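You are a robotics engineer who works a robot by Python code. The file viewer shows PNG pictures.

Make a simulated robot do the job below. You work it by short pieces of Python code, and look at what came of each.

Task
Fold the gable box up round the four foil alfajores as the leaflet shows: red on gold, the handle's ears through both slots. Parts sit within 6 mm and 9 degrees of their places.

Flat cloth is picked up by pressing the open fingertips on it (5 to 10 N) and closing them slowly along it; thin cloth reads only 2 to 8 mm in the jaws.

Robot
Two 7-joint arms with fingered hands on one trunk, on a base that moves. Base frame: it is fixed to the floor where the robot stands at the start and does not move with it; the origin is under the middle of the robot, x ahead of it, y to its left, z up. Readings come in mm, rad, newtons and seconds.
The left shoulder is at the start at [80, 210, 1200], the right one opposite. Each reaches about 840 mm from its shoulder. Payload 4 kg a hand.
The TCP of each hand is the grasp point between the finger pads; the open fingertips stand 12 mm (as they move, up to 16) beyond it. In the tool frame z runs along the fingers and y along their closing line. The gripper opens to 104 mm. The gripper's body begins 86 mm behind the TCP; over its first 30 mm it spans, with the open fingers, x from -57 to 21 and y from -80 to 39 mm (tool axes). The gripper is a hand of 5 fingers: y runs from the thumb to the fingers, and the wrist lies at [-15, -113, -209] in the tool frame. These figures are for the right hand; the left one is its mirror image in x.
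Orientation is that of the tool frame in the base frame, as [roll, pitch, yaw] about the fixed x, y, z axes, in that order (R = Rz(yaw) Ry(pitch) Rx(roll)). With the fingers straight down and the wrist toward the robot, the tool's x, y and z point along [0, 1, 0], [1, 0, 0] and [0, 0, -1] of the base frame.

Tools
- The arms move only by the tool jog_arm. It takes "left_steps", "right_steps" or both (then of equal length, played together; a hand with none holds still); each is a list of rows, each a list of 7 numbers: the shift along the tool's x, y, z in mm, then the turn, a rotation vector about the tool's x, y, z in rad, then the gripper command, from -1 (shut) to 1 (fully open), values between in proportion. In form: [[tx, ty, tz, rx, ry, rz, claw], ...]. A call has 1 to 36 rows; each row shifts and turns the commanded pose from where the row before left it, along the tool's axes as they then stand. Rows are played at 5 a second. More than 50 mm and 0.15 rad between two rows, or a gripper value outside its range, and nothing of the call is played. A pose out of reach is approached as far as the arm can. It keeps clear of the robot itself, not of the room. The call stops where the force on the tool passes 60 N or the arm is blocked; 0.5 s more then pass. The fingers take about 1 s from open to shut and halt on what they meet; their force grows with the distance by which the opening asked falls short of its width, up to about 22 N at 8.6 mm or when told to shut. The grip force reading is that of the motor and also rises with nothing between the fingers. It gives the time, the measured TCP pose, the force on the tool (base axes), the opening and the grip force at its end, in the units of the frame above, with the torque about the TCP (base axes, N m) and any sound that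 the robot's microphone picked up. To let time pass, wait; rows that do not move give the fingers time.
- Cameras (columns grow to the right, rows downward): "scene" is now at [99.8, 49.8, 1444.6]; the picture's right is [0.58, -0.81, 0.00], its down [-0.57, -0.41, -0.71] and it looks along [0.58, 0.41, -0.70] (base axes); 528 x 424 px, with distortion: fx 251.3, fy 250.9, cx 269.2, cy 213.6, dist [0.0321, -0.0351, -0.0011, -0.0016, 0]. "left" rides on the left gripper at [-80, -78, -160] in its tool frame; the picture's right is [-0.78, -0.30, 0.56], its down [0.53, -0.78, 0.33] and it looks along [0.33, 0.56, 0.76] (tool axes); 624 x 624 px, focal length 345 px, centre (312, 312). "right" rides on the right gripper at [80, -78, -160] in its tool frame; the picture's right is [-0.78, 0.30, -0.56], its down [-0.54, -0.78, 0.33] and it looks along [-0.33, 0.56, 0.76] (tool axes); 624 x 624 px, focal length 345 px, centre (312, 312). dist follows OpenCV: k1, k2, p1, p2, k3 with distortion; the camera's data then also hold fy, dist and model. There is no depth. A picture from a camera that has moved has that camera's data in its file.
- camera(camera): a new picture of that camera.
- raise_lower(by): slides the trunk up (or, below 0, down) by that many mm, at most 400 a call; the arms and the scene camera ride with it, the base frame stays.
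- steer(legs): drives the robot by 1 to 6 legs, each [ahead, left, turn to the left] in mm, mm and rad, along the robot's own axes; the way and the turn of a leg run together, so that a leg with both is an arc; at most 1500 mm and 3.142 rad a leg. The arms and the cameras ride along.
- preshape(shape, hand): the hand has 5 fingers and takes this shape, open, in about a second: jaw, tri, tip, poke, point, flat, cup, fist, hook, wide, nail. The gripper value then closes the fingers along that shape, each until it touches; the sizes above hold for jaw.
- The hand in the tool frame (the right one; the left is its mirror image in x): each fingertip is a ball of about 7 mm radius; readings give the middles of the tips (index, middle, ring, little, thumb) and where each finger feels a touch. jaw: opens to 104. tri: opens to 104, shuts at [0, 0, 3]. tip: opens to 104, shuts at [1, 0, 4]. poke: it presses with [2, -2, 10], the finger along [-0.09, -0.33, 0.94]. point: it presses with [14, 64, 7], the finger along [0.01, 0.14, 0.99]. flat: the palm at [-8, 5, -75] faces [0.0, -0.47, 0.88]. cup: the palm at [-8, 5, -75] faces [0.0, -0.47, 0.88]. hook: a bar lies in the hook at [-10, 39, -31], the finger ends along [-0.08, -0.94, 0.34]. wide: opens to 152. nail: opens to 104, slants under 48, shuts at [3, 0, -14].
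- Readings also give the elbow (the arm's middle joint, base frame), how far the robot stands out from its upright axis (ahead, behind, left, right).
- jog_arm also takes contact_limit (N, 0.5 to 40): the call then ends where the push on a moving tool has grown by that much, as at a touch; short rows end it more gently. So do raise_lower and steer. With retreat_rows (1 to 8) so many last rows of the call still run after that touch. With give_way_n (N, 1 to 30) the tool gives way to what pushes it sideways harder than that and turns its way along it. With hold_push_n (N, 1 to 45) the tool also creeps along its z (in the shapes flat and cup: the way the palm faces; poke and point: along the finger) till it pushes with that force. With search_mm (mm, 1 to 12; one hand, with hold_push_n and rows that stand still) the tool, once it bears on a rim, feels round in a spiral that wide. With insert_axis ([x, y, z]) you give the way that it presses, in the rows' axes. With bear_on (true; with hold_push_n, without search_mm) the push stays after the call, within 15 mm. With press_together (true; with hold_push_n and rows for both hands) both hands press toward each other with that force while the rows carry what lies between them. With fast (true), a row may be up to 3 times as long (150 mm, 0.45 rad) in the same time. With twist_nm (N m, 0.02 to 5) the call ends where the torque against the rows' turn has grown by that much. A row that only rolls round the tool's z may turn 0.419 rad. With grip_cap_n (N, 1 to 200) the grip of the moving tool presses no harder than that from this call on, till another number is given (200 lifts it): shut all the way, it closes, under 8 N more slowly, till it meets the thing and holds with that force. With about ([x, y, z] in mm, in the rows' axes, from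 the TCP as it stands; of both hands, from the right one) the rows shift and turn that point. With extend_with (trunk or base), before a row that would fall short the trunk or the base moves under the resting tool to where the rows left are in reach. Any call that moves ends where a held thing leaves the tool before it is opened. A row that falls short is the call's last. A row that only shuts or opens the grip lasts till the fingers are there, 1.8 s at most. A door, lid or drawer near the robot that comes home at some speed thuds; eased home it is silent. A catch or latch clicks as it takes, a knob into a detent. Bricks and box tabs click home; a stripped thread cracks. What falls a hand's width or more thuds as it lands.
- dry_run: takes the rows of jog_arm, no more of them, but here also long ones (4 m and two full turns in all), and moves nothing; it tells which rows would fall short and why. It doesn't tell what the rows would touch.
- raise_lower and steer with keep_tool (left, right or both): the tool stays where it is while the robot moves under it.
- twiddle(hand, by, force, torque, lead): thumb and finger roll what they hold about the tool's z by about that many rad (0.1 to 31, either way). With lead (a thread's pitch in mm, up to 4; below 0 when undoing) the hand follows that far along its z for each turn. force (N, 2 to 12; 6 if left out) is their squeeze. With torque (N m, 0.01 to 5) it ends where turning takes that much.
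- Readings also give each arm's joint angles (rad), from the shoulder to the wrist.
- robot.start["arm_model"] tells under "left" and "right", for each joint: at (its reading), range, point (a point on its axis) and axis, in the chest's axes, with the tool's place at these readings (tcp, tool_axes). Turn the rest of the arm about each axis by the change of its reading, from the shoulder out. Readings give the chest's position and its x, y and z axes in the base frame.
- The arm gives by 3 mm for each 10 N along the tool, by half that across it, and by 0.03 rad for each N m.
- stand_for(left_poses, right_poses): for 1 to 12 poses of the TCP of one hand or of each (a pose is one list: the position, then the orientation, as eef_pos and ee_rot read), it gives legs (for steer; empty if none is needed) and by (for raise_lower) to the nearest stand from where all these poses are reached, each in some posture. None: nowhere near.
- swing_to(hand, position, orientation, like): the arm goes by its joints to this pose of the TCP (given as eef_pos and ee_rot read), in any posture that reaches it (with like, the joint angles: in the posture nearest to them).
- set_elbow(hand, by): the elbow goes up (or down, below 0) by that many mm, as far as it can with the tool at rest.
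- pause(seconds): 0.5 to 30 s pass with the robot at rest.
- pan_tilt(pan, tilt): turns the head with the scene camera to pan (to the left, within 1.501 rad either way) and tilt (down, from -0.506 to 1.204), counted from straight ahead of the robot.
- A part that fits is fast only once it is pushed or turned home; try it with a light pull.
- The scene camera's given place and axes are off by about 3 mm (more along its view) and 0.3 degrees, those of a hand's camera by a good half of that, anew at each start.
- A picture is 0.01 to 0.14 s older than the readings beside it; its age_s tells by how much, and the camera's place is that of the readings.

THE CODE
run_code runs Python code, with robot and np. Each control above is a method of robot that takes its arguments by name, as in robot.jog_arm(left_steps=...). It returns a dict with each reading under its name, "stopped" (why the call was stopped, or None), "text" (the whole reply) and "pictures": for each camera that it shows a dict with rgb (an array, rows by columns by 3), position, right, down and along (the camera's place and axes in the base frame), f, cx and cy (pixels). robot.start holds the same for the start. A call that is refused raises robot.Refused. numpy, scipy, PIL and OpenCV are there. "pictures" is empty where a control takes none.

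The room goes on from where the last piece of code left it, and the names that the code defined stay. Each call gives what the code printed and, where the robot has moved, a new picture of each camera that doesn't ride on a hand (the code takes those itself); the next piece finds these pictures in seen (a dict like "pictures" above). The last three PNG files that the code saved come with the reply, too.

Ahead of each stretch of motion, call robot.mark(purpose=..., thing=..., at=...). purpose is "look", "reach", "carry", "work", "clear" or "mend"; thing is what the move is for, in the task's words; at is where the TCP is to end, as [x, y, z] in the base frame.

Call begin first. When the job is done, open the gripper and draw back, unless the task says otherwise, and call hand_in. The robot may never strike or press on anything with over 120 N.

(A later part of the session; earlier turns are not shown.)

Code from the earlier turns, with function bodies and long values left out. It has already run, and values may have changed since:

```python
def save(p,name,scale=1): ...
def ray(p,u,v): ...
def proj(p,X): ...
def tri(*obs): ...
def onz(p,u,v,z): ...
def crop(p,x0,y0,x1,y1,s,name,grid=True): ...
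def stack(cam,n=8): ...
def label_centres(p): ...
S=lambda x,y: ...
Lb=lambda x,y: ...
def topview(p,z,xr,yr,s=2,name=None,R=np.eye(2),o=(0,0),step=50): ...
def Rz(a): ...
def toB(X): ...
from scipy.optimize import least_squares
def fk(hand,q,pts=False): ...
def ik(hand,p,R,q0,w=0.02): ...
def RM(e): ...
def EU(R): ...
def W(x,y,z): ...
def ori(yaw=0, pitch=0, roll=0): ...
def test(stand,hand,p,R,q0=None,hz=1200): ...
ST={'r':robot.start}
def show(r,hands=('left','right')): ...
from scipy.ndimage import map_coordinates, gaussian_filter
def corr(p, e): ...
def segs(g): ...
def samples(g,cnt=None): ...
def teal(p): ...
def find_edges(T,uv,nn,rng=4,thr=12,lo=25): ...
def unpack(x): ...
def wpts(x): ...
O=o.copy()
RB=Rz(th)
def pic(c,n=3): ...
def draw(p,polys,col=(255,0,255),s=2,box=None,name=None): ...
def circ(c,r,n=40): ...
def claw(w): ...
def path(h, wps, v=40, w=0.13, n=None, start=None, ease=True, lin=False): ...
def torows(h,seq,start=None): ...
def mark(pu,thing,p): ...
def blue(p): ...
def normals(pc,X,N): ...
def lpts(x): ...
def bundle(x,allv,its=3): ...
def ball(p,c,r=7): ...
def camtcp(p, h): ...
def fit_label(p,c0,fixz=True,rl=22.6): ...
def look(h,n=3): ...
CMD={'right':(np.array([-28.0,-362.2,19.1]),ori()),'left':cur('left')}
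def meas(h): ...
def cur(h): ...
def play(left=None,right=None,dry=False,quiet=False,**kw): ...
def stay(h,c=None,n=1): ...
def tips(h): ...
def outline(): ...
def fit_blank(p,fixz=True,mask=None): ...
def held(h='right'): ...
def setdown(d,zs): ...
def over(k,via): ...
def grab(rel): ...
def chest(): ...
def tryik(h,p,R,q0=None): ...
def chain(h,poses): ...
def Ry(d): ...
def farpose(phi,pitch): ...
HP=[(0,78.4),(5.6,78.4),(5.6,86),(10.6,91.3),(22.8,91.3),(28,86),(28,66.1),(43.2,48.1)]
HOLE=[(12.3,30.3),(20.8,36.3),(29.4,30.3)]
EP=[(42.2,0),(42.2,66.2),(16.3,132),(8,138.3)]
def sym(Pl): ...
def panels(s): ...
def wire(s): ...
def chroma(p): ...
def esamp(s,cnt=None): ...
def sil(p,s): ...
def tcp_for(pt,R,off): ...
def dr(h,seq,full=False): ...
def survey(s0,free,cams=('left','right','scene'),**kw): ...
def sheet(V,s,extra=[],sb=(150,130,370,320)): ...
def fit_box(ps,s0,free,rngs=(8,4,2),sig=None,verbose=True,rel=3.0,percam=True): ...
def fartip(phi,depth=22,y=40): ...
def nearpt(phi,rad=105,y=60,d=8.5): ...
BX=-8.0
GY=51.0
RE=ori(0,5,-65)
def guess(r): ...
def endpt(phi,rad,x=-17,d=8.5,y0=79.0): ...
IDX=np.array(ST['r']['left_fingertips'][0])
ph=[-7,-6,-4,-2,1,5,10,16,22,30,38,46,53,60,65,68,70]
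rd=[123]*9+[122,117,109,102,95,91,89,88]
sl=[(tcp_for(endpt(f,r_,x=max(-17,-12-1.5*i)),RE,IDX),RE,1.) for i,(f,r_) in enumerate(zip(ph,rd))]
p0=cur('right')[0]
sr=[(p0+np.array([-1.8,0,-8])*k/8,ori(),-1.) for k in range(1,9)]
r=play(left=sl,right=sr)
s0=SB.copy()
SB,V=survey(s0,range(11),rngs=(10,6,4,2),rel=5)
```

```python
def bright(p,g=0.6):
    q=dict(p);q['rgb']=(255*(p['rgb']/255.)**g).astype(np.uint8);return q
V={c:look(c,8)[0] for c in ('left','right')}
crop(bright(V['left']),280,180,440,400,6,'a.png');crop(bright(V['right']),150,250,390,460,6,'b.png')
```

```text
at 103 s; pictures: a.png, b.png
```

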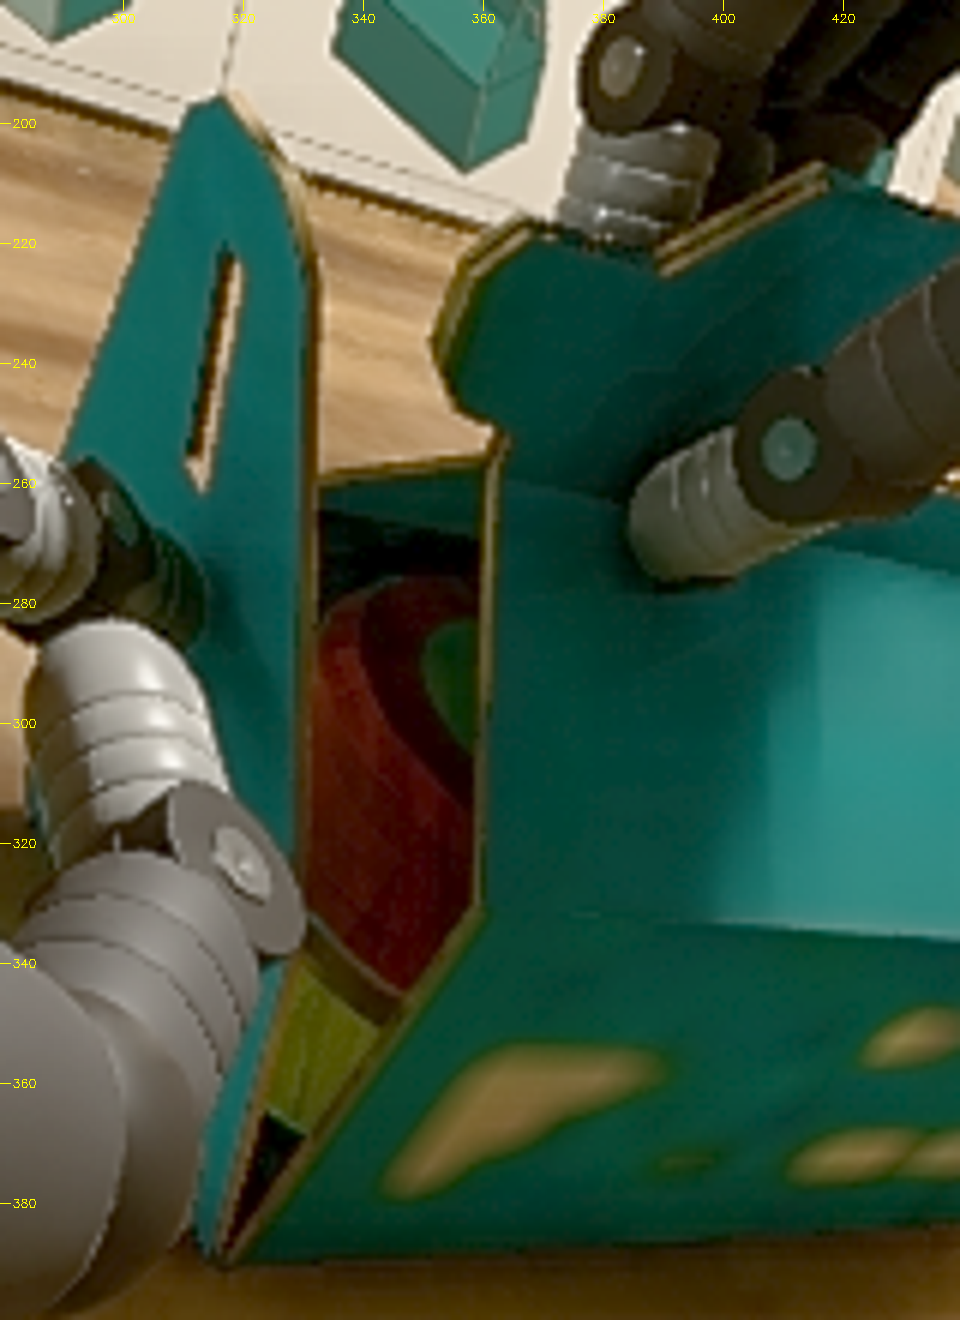

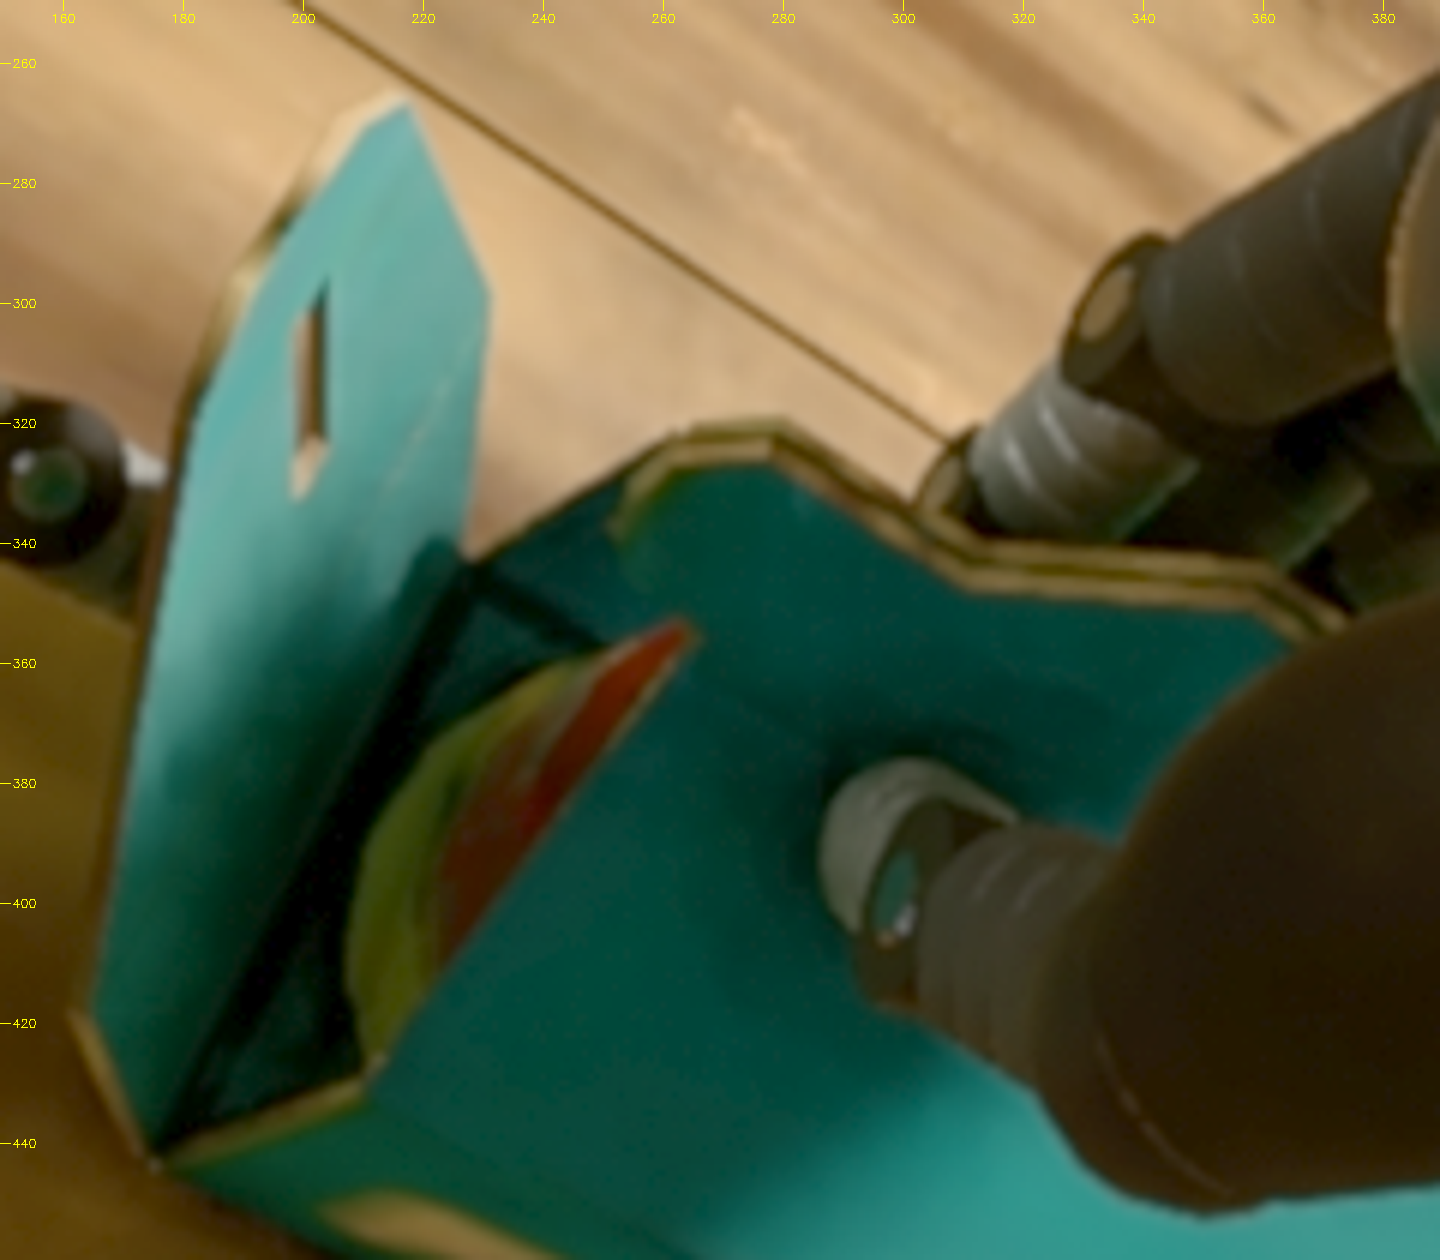

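```python
def LP(x,y,x0=280,y0=180,s=6): return (V['left'],x0+x/s-.5,y0+y/s-.5)
def RP(x,y,x0=150,y0=250,s=6): return (V['right'],x0+x/s-.5,y0+y/s-.5)
TT={}
for n,a,b in [('A top',(829,190),(1252,612)),('B',(667,277),(965,589)),('C',(532,240),(768,463)),('D',(481,280),(662,470)),('E',(450,358),(622,535)),('F',(511,440),(703,633)),('G walltop',(488,912),(372,1092)),('H floor',(232,1265),(160,1165)),('slot top far',(228,243),(321,276)),('slot bot far',(192,455),(318,440)),('slot bot near',(208,492),(292,500)),('tip far',(224,96),(352,122)),('tip far2',(186,120),(400,96))]:
    X,e=tri(LP(*a),RP(*b));TT[n]=toB(X);print(n,toB(X).round(1),e)
```

```text
A top [  1.   46.2 137.3] [0.3, 0.3]
B [ -3.8  64.9 123.6] [0.4, 0.4]
C [ -3.5  84.8 123. ] [0.5, 0.5]
D [ -6.9  91.1 118.6] [0.3, 0.3]
E [ -8.4  89.5 109.3] [0.9, 0.9]
F [ -9.2  76.7 102.1] [0.1, 0.1]
G walltop [-46.9  74.6  63.5] [0.0, 0.0]
H floor [-50.1  74.7  -3.4] [0.2, 0.2]
slot top far [ -6.  121.  114.3] [0.7, 0.7]
slot bot far [ -6.  112.1  89.3] [0.6, 0.6]
slot bot near [-11.4 111.4  88.4] [0.9, 0.9]
tip far [ -0.6 125.8 126.4] [0.7, 0.7]
tip far2 [  8.  123.4 119.6] [0.4, 0.4]
at 103 s; pictures: none, as the robot has not moved
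```

```python
def fit_polys(items,v0,sg,rngs=(6,3,2)):
    # items: list of (picture, function v -> list of (polygon, is_hole)); teal faces against their brown cut edges
    v=np.array(v0,float);v00=v.copy()
    def samp(polys,cnt=None):
        X=[];T=[];N=[];c2=[];j=0
        for Vv,hole,skip in polys:
            c=Vv.mean(0);nn=np.sum([np.cross(Vv[i]-c,Vv[(i+1)%len(Vv)]-c) for i in range(len(Vv))],0);nn/=np.linalg.norm(nn)
            for i in range(len(Vv)):
                if i in skip: continue
                p,q=Vv[i],Vv[(i+1)%len(Vv)];L=np.linalg.norm(q-p);m=cnt[j] if cnt else max(1,int(L/2.5));c2.append(m);j+=1
                t=(q-p)/L;n=np.cross(t,nn)*(-1 if hole else 1);u=(np.arange(m)+1)/(m+1)
                X.append(p+np.outer(u,q-p));T.append(np.tile(t,(m,1)));N.append(np.tile(n,(m,1)))
        return np.vstack(X),np.vstack(T),np.vstack(N),c2
    Cs=[chroma(p) for p,f in items];cn=[samp(f(v))[3] for p,f in items]
    for rng in rngs:
        obs=[]
        for (p,f),Cc,cnt in zip(items,Cs,cn):
            X,T,N,_=samp(f(v),cnt);Xw=O+X@RB.T;uv=proj(p,Xw);tv=proj(p,Xw+T@RB.T)-uv;nv=proj(p,Xw+N@RB.T)-uv
            nn=np.c_[-tv[:,1],tv[:,0]];nn/=np.linalg.norm(nn,axis=1)[:,None]+1e-9;nn*=np.sign((nn*nv).sum(1))[:,None]
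            e,ok=find_edges(Cc,uv,nn,rng,thr=8,lo=18);obs.append((e,nn,ok))
        def res(v,parts=False):
            R=[((proj(p,O+samp(f(v),cnt)[0][ok]@RB.T)-e[ok])*nn[ok]).sum(1) for (p,f),cnt,(e,nn,ok) in zip(items,cn,obs)]
            if parts: return R
            rr=np.concatenate(R);return np.r_[np.sign(rr)*0.7*np.sqrt(np.log1p((rr/0.7)**2)),(v-v00)/np.array(sg)]
        v=least_squares(res,v).x
    return v,[(len(r),round(float(np.median(abs(r))),2)) for r in res(v,True) if len(r)]
YAW=0.3
def handle_face(v):  # x,y,z of the crease's middle on the near face, lean (deg, + away from the robot), yaw
    d=np.array([np.sin(np.radians(v[3])),0,np.cos(np.radians(v[3]))]);Y=np.array([0,1.,0]);R=Rz(np.radians(v[4]))
    f=lambda Pl:np.array([u*d+w*Y for u,w in sym(Pl)])@R.T+v[:3]
    return [(f(HP),False,(15,)),(f(HOLE),True,())]
def end_face(v,sg=1,off=0):  # x,y,z of the crease's middle (card's mid plane), angle, yaw
    a=np.radians(v[3]);d=np.array([0,sg*np.cos(a),np.sin(a)]);n=np.array([0,sg*np.sin(a),-np.cos(a)]);X=np.array([1.,0,0]);R=Rz(np.radians(v[4]))
    f=lambda Pl:np.array([w*d+u*X+off*n for u,w in Pl])@R.T+v[:3]
    return [(f(EP+[(-u,w) for u,w in EP[::-1]]),False,(7,)),(f(((3,96.7),(3,124.2),(-3,124.2),(-3,96.7))),True,())]
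def closed(ps): return [np.vstack([q,q[:1]]) for q,_,_ in ps]
HV=np.array([-10.7,-1.5,96.7,16,0.3]);EV=np.array([-8.6,77,-2.5,69,0.3])
def align(show_=True,offs=(1,-1)):
    global HV,EV,V
    V={c:look(c,4)[0] for c in ('left','right')}
    HV,e1=fit_polys([(V['left'],handle_face),(V['right'],handle_face)],HV,[4,3,4,10,0.7])
    EV,e2=fit_polys([(V['left'],lambda v:end_face(v,1,offs[0])),(V['right'],lambda v:end_face(v,1,offs[1]))],EV,[3,2,2,10,0.7])
    ear=np.array([2/np.cos(np.radians(HV[3]))+16.7*np.sin(np.radians(HV[3])),88,16.7*np.cos(np.radians(HV[3]))])@Rz(np.radians(HV[4])).T+HV[:3]
    print('handle',HV.round(1),e1,'end',EV.round(1),e2);print('ear minus slot: x %.1f z %.1f'%(ear[0]-EV[0],ear[2]-(EV[2]+110.45)))
    if show_:
        draw(bright(V['left']),closed(handle_face(HV)+end_face(EV,1,offs[0])),s=6,box=(280,160,500,380),name='a.png');draw(bright(V['right']),closed(handle_face(HV)+end_face(EV,1,offs[1])),s=5,box=(150,240,430,480),name='b.png')
align(False)
PIV=np.array([0,2.8,3.0]);p0,R0=cur('right');piv=p0+RB.T@R0@PIV;print(piv)
def pinchpose(pv,pit): R=ori(0,pit,0);return (tcp_for(pv,R,PIV),R,-1.)
sr=[pinchpose(piv+np.array([0,0,-3.0])*k/6,7*k/6) for k in range(1,7)]
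mark('work','handles of the gable box',sr[-1][0])
r=play(right=sr+sr[-1:]*2);CMD['right']=sr[-1][:2];print(r['right_fingertips'],r.get('right_touch'),r.get('right_mean force'))
HV[3]=8;HV[2]-=2;align()
```

```text
handle [-11.1  -1.5  96.5  15.6   0.6] [(88, 0.44), (25, 0.38)] end [-9.6 78.5 -3.3 70.1 -0.1] [(109, 0.22), (120, 0.4)]
ear minus slot: x 4.1 z 5.4
[-8.5 51.5 92. ]
t 104.6 stopped: None
  right B [-11.   51.1  97.4] F [-0.6  0.2  9.4] gap 10.6 gf 4.8 q [-0.08  1.24 -1.4   1.57  0.45 -1.7   1.48]
  left_touch [[-19.8, 68.4, 5.3], None, None, None, None]
  right_touch [[5.6, 8.4, 6.2], [-13.9, 12.3, 10.9], None, [-44.3, 12.3, -23.2], [2.7, -7.6, 10.8]]
   err right [ 0.6 -0.4  5.8] [-0.1 -0.3  0.1]
[[5.5, 13.3, 4.2], [-10.7, 15.0, 4.4], [-27.5, 23.8, 0.1], [-43.6, 12.3, -12.7], [-0.5, -4.8, 1.9]] [[5.6, 8.4, 6.2], [-13.9, 12.3, 10.9], None, [-44.3, 12.3, -23.2], [2.7, -7.6, 10.8]] [0.16, -0.07, 10.24]
handle [-8.2 -1.1 89.7  5.5 -0. ] [(87, 0.36), (22, 0.71)] end [-6.9 77.5 -4.3 70.6  0. ] [(114, 0.26), (125, 0.41)]
ear minus slot: x 2.4 z 0.1
at 105 s; pictures: scene, a.png, b.png
```

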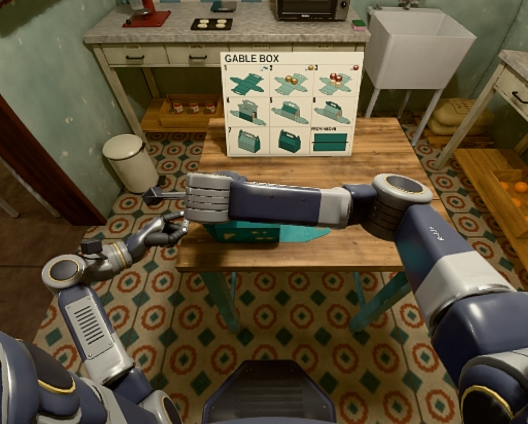

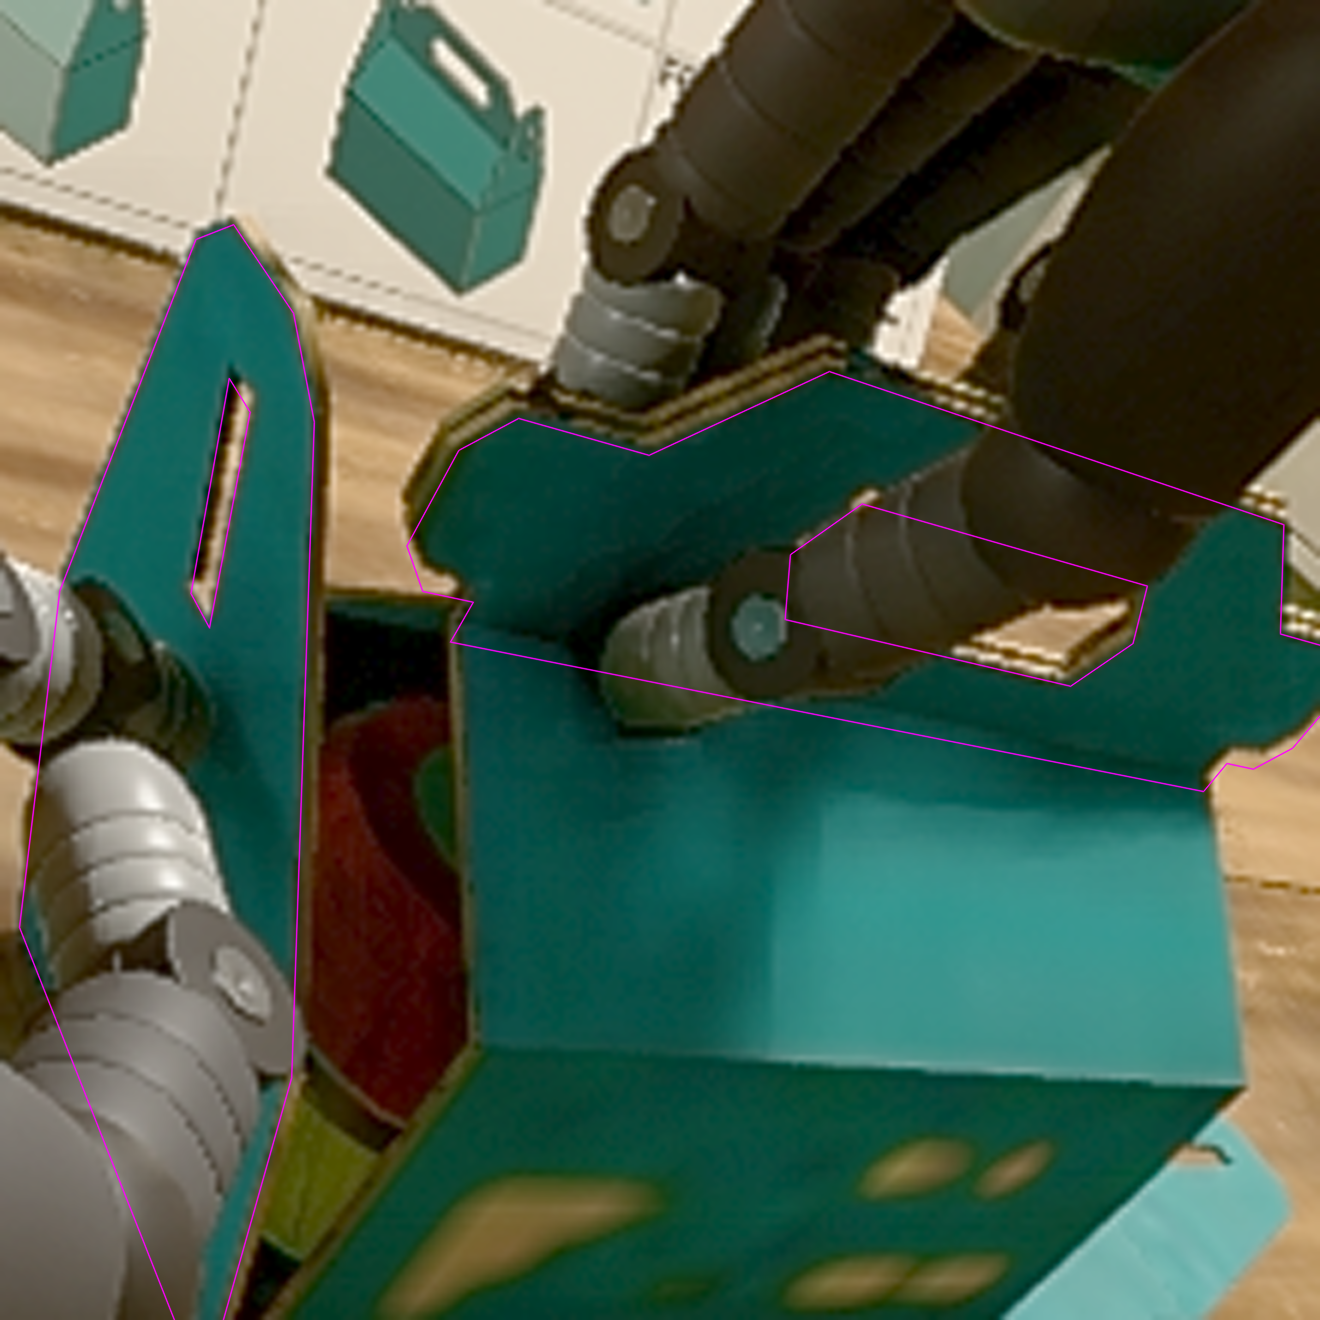

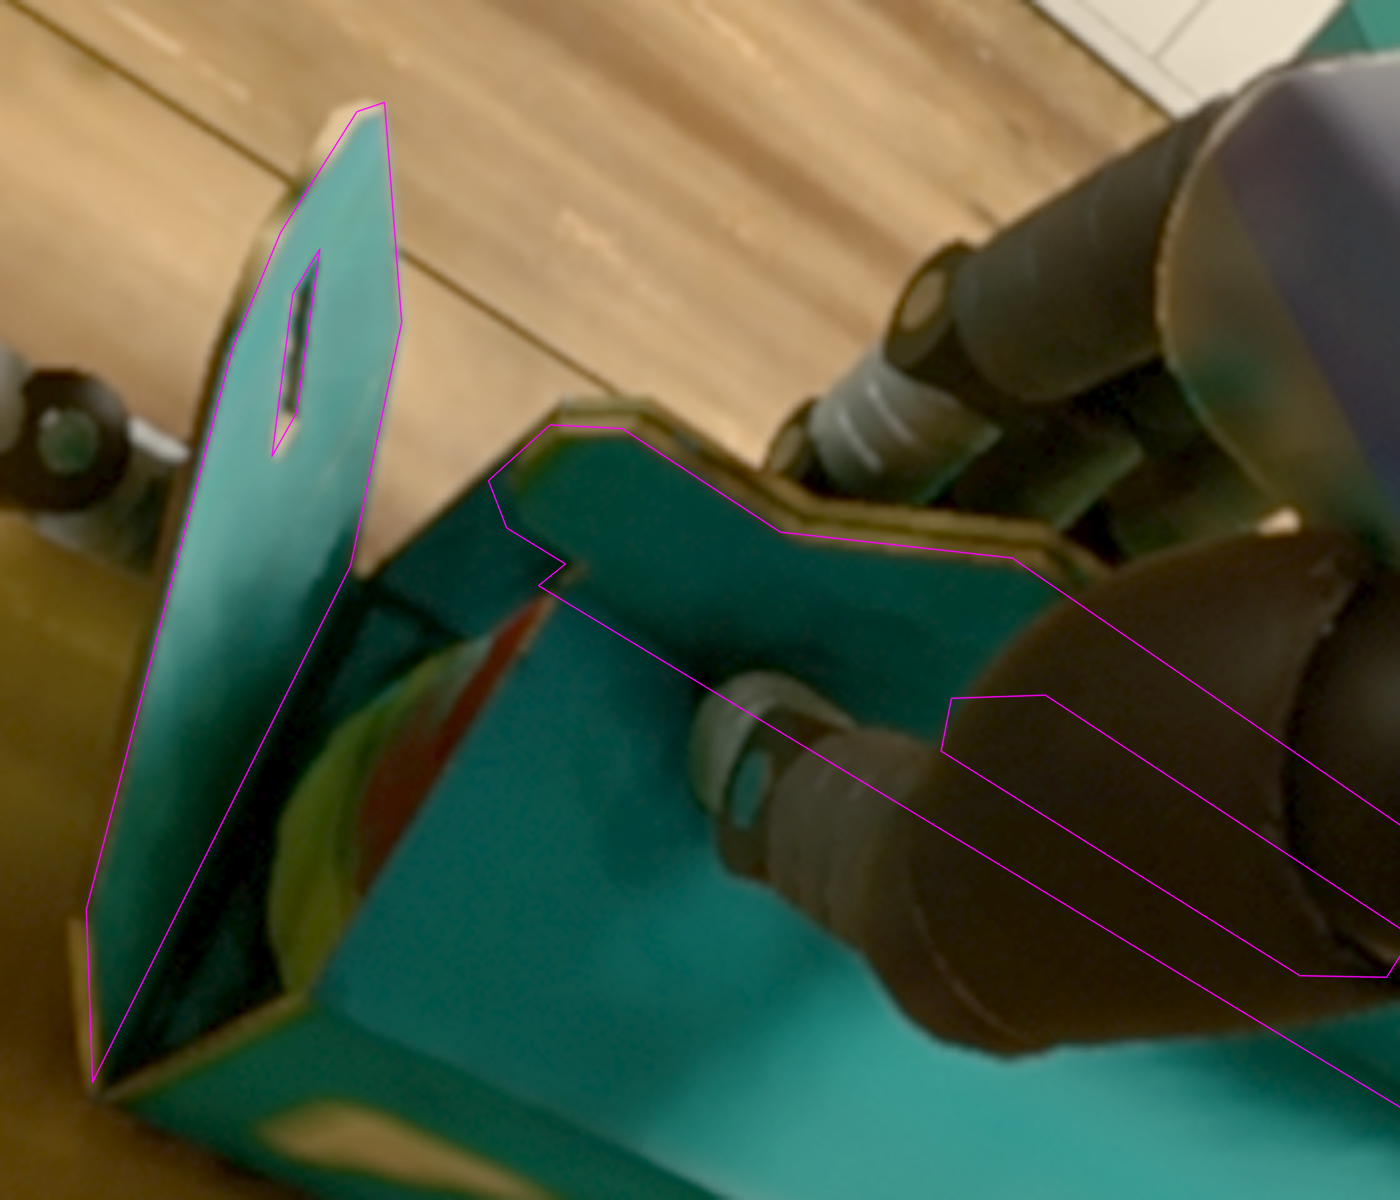

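```python
# v: 0-2 floor middle (x,y,z of card mid plane), 3 yaw, 4-6 near wall/roof/handle angles, 7 left end angle, 8-10 shift of the right camera, 11-13 outer lengths a,H,r, 14 be, 15 right end angle
def near_faces(v):
    o=np.array([-v[11],0,0.]);Y=np.array([0,1.,0]);out=[];R=Rz(np.radians(v[3]));b=78.4
    for k,(ln,poly,skip) in enumerate(((v[12],[(0,b),(v[12],b)],(1,)),(v[13],[(0,b),(v[13],b)],(1,3)),(0,HP,(15,)))):
        d=np.array([-np.cos(np.radians(v[4+k])),0,np.sin(np.radians(v[4+k]))]);f=lambda Pl:np.array([o+u*d+w*Y for u,w in sym(Pl)])@R.T+v[:3]
        out.append((f(poly),False,skip))
        if k==2: out.append((f(HOLE),True,()))
        o=o+ln*d
    return out
def ends(v,sg,p):
    R=Rz(np.radians(v[3]));h=v[:3]+R@[0,sg*v[14],0];an=v[7] if sg>0 else v[15]
    n=np.array([0,sg*np.sin(np.radians(an)),-np.cos(np.radians(an))]);off=np.sign((toB(p['position'])-h)@n)
    return end_face(np.r_[h,an,v[3]],sg,off)
def shifted(ps,d): return [(a+d,b,c) for a,b,c in ps]
def model(v,c,which=(1,)):
    ps=near_faces(v)+sum([ends(v,sg,V[c]) for sg in which],[])
    return shifted(ps,v[8:11]) if c=='right' else ps
def report(v):
    hf=near_faces(v)[2][0];c=(hf[0]+hf[-1])/2;le=v[6]-90;loc=(c-v[:3])@Rz(np.radians(v[3]))
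    ear=loc+[2/np.cos(np.radians(le))+16.7*np.sin(np.radians(le)),0,16.7*np.cos(np.radians(le))]
    print('floor',v[:4].round(1),'near',v[4:7].round(1),'ends',v[[7,15]].round(1),'shift',v[8:11].round(1),'dims',v[11:15].round(1));print('ear minus slot: x %.1f z %.1f lean %.1f'%(ear[0],ear[2]-110.45,le))
SG=[3,2,2,0.7,6,10,10,10,1.5,1.5,1.5,.5,.7,.7,.7,10]
def align(v0,which=(1,),rngs=(7,4,2),new=True,bl=(280,160,510,400),br=(150,240,480,560),cams=('left','right')):
    global V
    if new: V={c:look(c,4)[0] for c in cams}
    v,e=fit_polys([(V[c],(lambda v,c=c:model(v,c,which))) for c in cams],v0,SG,rngs);print(e);report(v)
    if 'left' in cams: draw(bright(V['left']),closed(model(v,'left',which)),s=max(1,1400//(bl[2]-bl[0])),box=bl,name='a.png')
    if 'right' in cams: draw(bright(V['right']),closed(model(v,'right',which)),s=max(1,1400//(br[2]-br[0])),box=br,name='b.png')
    return v
v0=np.array([-8.5,-1.2,-3.3,0.3,90,144,98,70,0,0,0,43,66.5,49.5,79.4,0])
MV=align(v0,new=False,rngs=(8,5,3,2))
```

```text
[(341, 0.33), (260, 0.32)]
floor [-6.2 -3.3 -4.3  0.1] near [ 91.  146.7  95.9] ends [70.6  0. ] shift [-1.5  0.   0.2] dims [43.  66.6 49.4 80.4]
ear minus slot: x 3.2 z -0.2 lean 5.9
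at 105 s; pictures: a.png, b.png
```

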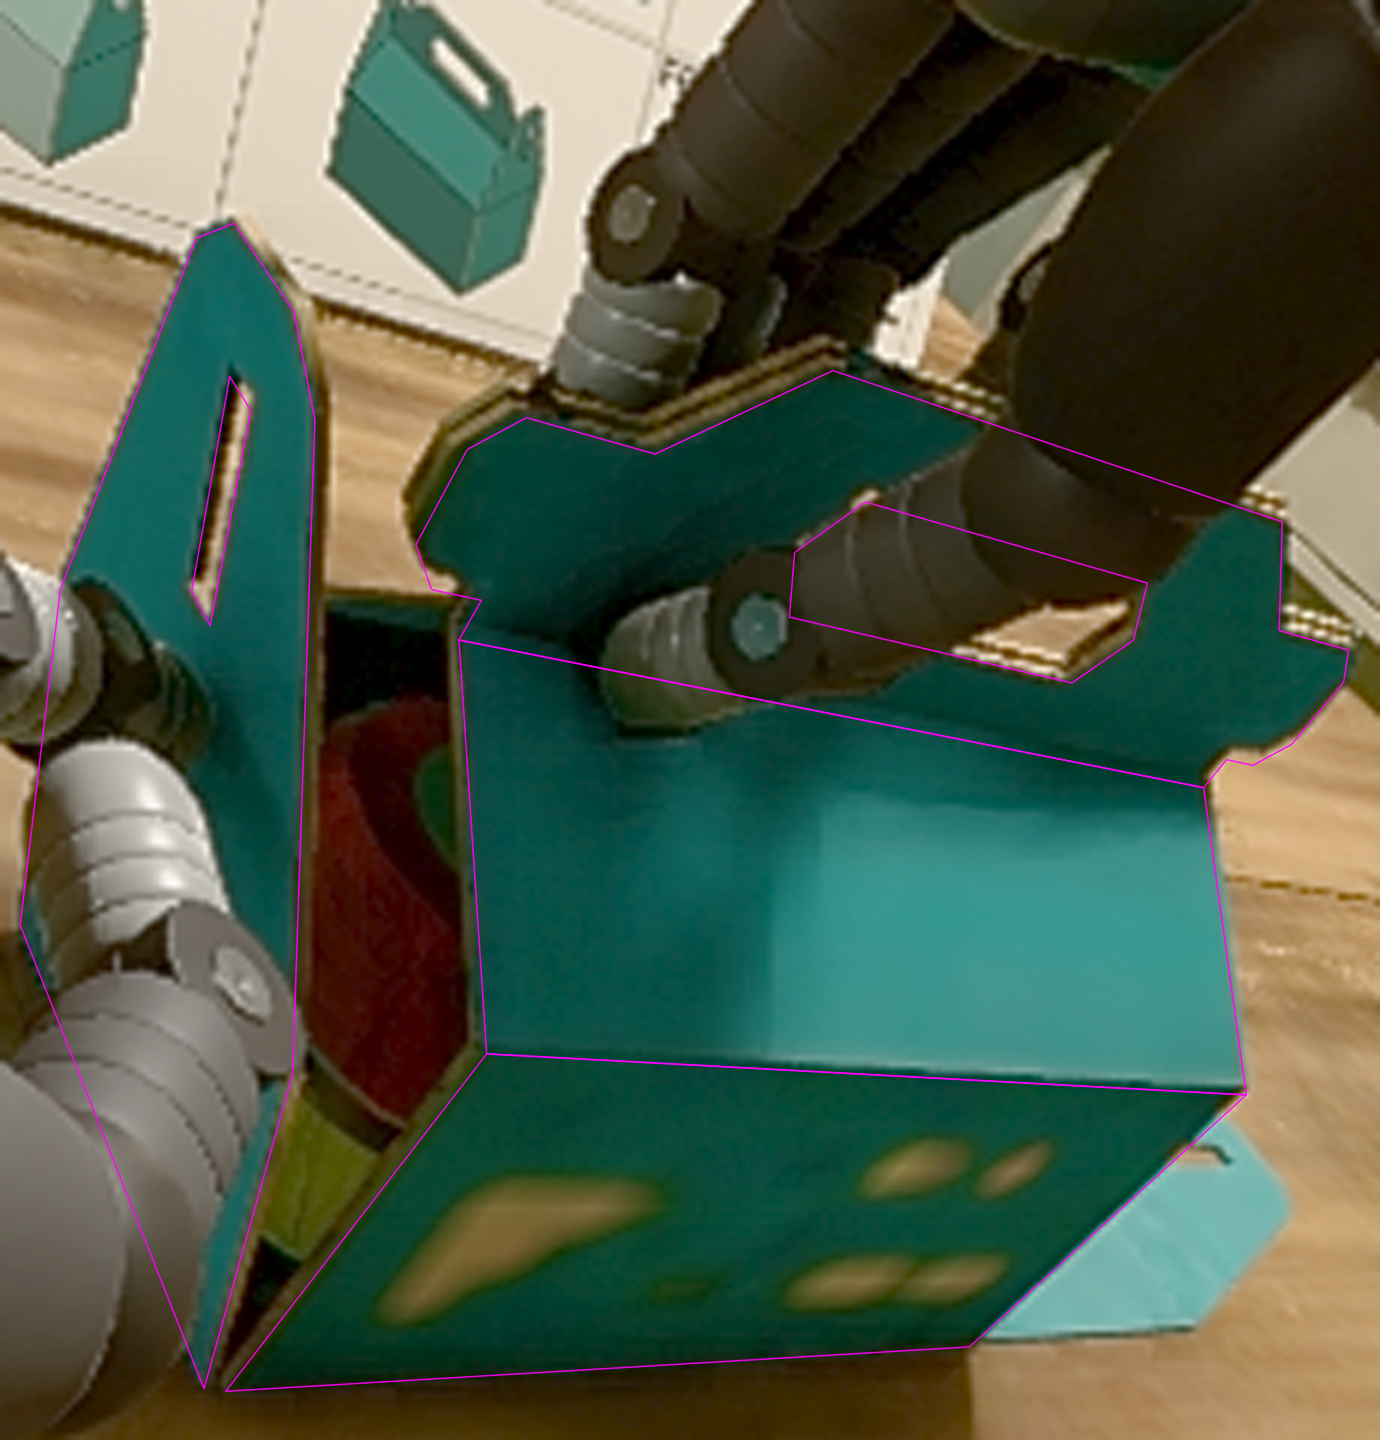

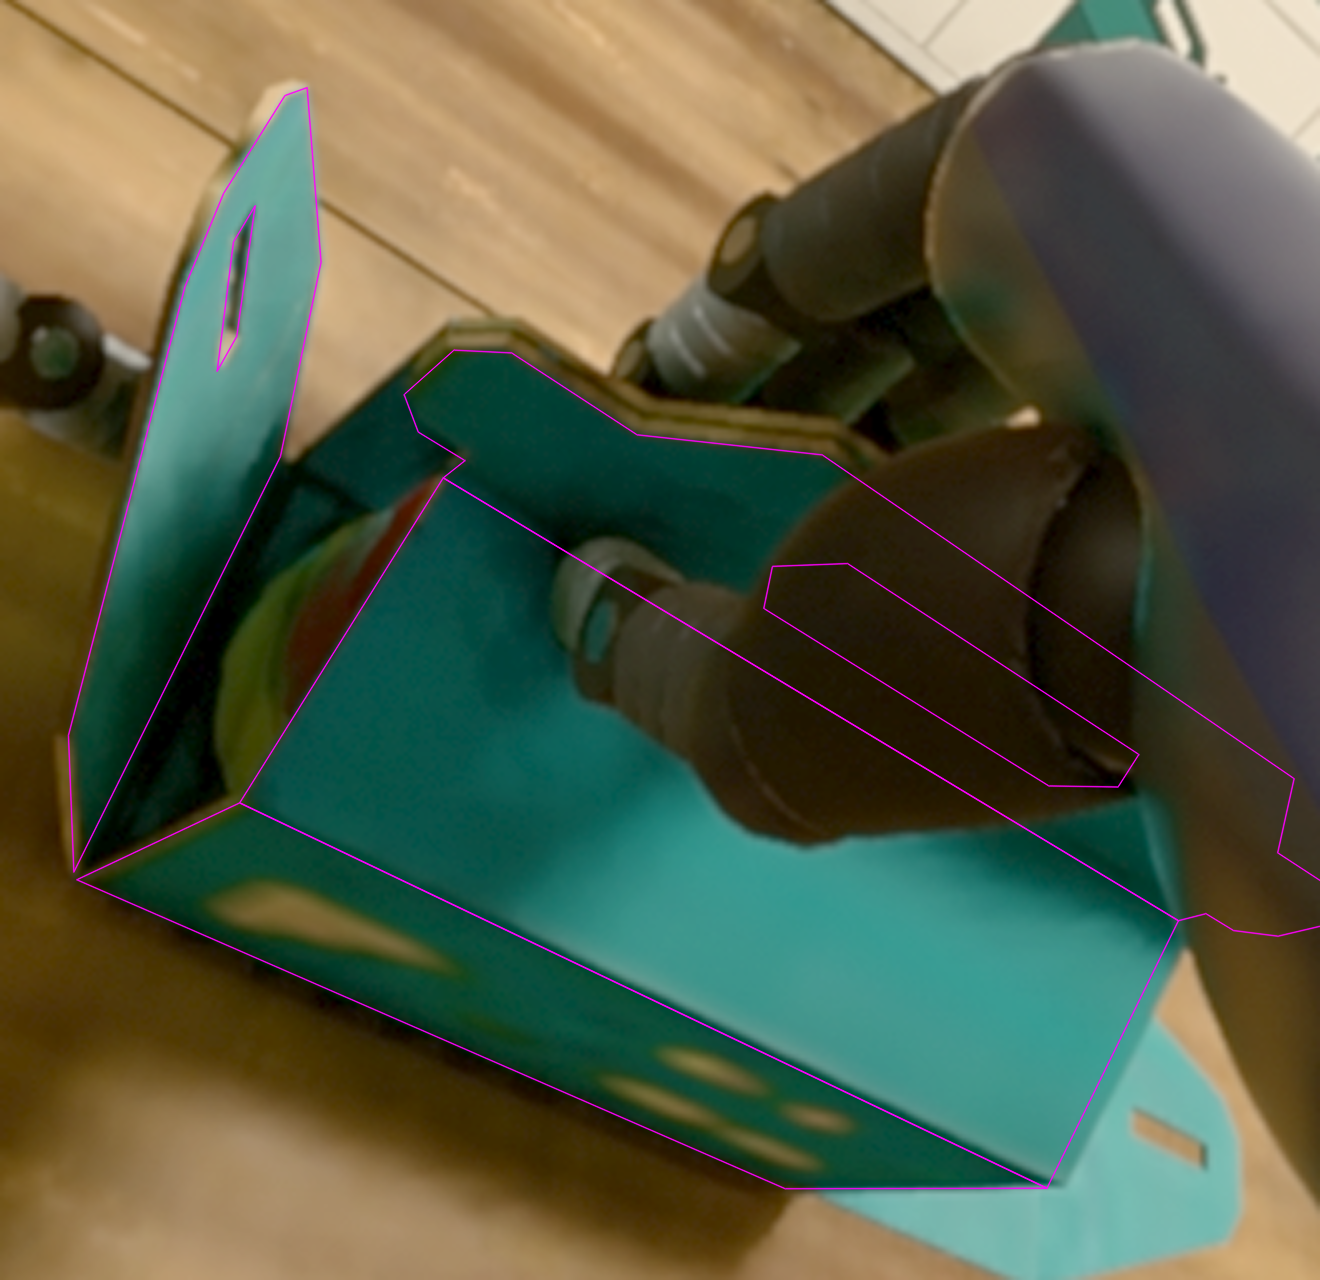

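```python
def chroma(p): return 200-p['rgb'][...,0].astype(float)
def find_edges_R(p,uv,nn,rng,thr=5):
    Rr=p['rgb'][...,0].astype(float);G=p['rgb'][...,1].astype(float);ts=np.arange(-rng-3,rng+3.01,0.25);out=uv.copy();ok=np.zeros(len(uv),bool);H_,W_=Rr.shape
    for j,(u,n) in enumerate(zip(uv,nn)):
        if not(6<u[0]<W_-7 and 6<u[1]<H_-7): continue
        tt=np.array([-n[1],n[0]]);cs=[[u[1]+ts*n[1]+k*tt[1],u[0]+ts*n[0]+k*tt[0]] for k in (-1,0,1)]
        pr=np.mean([map_coordinates(Rr,c,order=1) for c in cs],0);pg=np.mean([map_coordinates(G,c,order=1) for c in cs],0)
        gr=np.r_[[0]*2,(pr[4:]-pr[:-4]),[0]*2]
        cand=[i for i in range(12,len(ts)-12) if gr[i]>thr and gr[i]>=gr[i-1] and gr[i]>gr[i+1] and pg[i-10]>1.35*pr[i-10]+4 and pr[i+3]>0.55*pg[i+3]]
        if not cand: continue
        i=min(cand,key=lambda i:abs(ts[i]));w=np.clip(gr[i-3:i+4]-0.5*gr[i],0,None);out[j]=u+n*(ts[i-3:i+4]*w).sum()/w.sum();ok[j]=True
    return out,ok
import inspect
def fit_polys(items,v0,sg,rngs=(6,3,2)):
    v=np.array(v0,float);v00=v.copy()
    def samp(polys,cnt=None):
        X=[];T=[];N=[];c2=[];j=0
        for Vv,hole,skip in polys:
            c=Vv.mean(0);nn=np.cross(Vv-c,np.roll(Vv,-1,0)-c).sum(0);nn/=np.linalg.norm(nn)
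            for i in range(len(Vv)):
                if i in skip: continue
                p,q=Vv[i],Vv[(i+1)%len(Vv)];L=np.linalg.norm(q-p);m=cnt[j] if cnt else max(1,int(L/2.5));c2.append(m);j+=1
                u=(np.arange(m)+1)/(m+1);X.append(p+np.outer(u,q-p))
                if not cnt or full[0]: t=(q-p)/L;n=np.cross(t,nn)*(-1 if hole else 1);T.append(np.tile(t,(m,1)));N.append(np.tile(n,(m,1)))
        return np.vstack(X),(np.vstack(T) if T else None),(np.vstack(N) if N else None),c2
    full=[True];cn=[samp(f(v))[3] for p,f in items]
    for rng in rngs:
        obs=[];full[0]=True
        for (p,f),cnt in zip(items,cn):
            X,T,N,_=samp(f(v),cnt);Xw=O+X@RB.T;uv=proj(p,Xw);tv=proj(p,Xw+T@RB.T)-uv;nv=proj(p,Xw+N@RB.T)-uv
            nn=np.c_[-tv[:,1],tv[:,0]];nn/=np.linalg.norm(nn,axis=1)[:,None]+1e-9;nn*=np.sign((nn*nv).sum(1))[:,None]
            e,ok=find_edges_R(p,uv,nn,rng);obs.append((e,nn,ok))
        full[0]=False
        def res(v,parts=False):
            R=[((proj(p,O+samp(f(v),cnt)[0][ok]@RB.T)-e[ok])*nn[ok]).sum(1) for (p,f),cnt,(e,nn,ok) in zip(items,cn,obs)]
            if parts: return R
            rr=np.concatenate(R);return np.r_[np.sign(rr)*0.7*np.sqrt(np.log1p((rr/0.7)**2)),(v-v00)/np.array(sg)]
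        v=least_squares(res,v,max_nfev=25).x
    return v,[(len(r),round(float(np.median(abs(r))),2)) for r in res(v,True) if len(r)]
MV=align(v0,new=False,rngs=(8,5,3,2))
```

```text
[(329, 0.3), (171, 0.44)]
floor [-7.1 -1.3 -3.1  0.3] near [ 91.2 146.7  96.2] ends [70.5  0. ] shift [-1.1 -1.7  0.3] dims [43.3 66.4 49.4 79.7]
ear minus slot: x 3.3 z -0.3 lean 6.2
at 105 s; pictures: a.png, b.png
```

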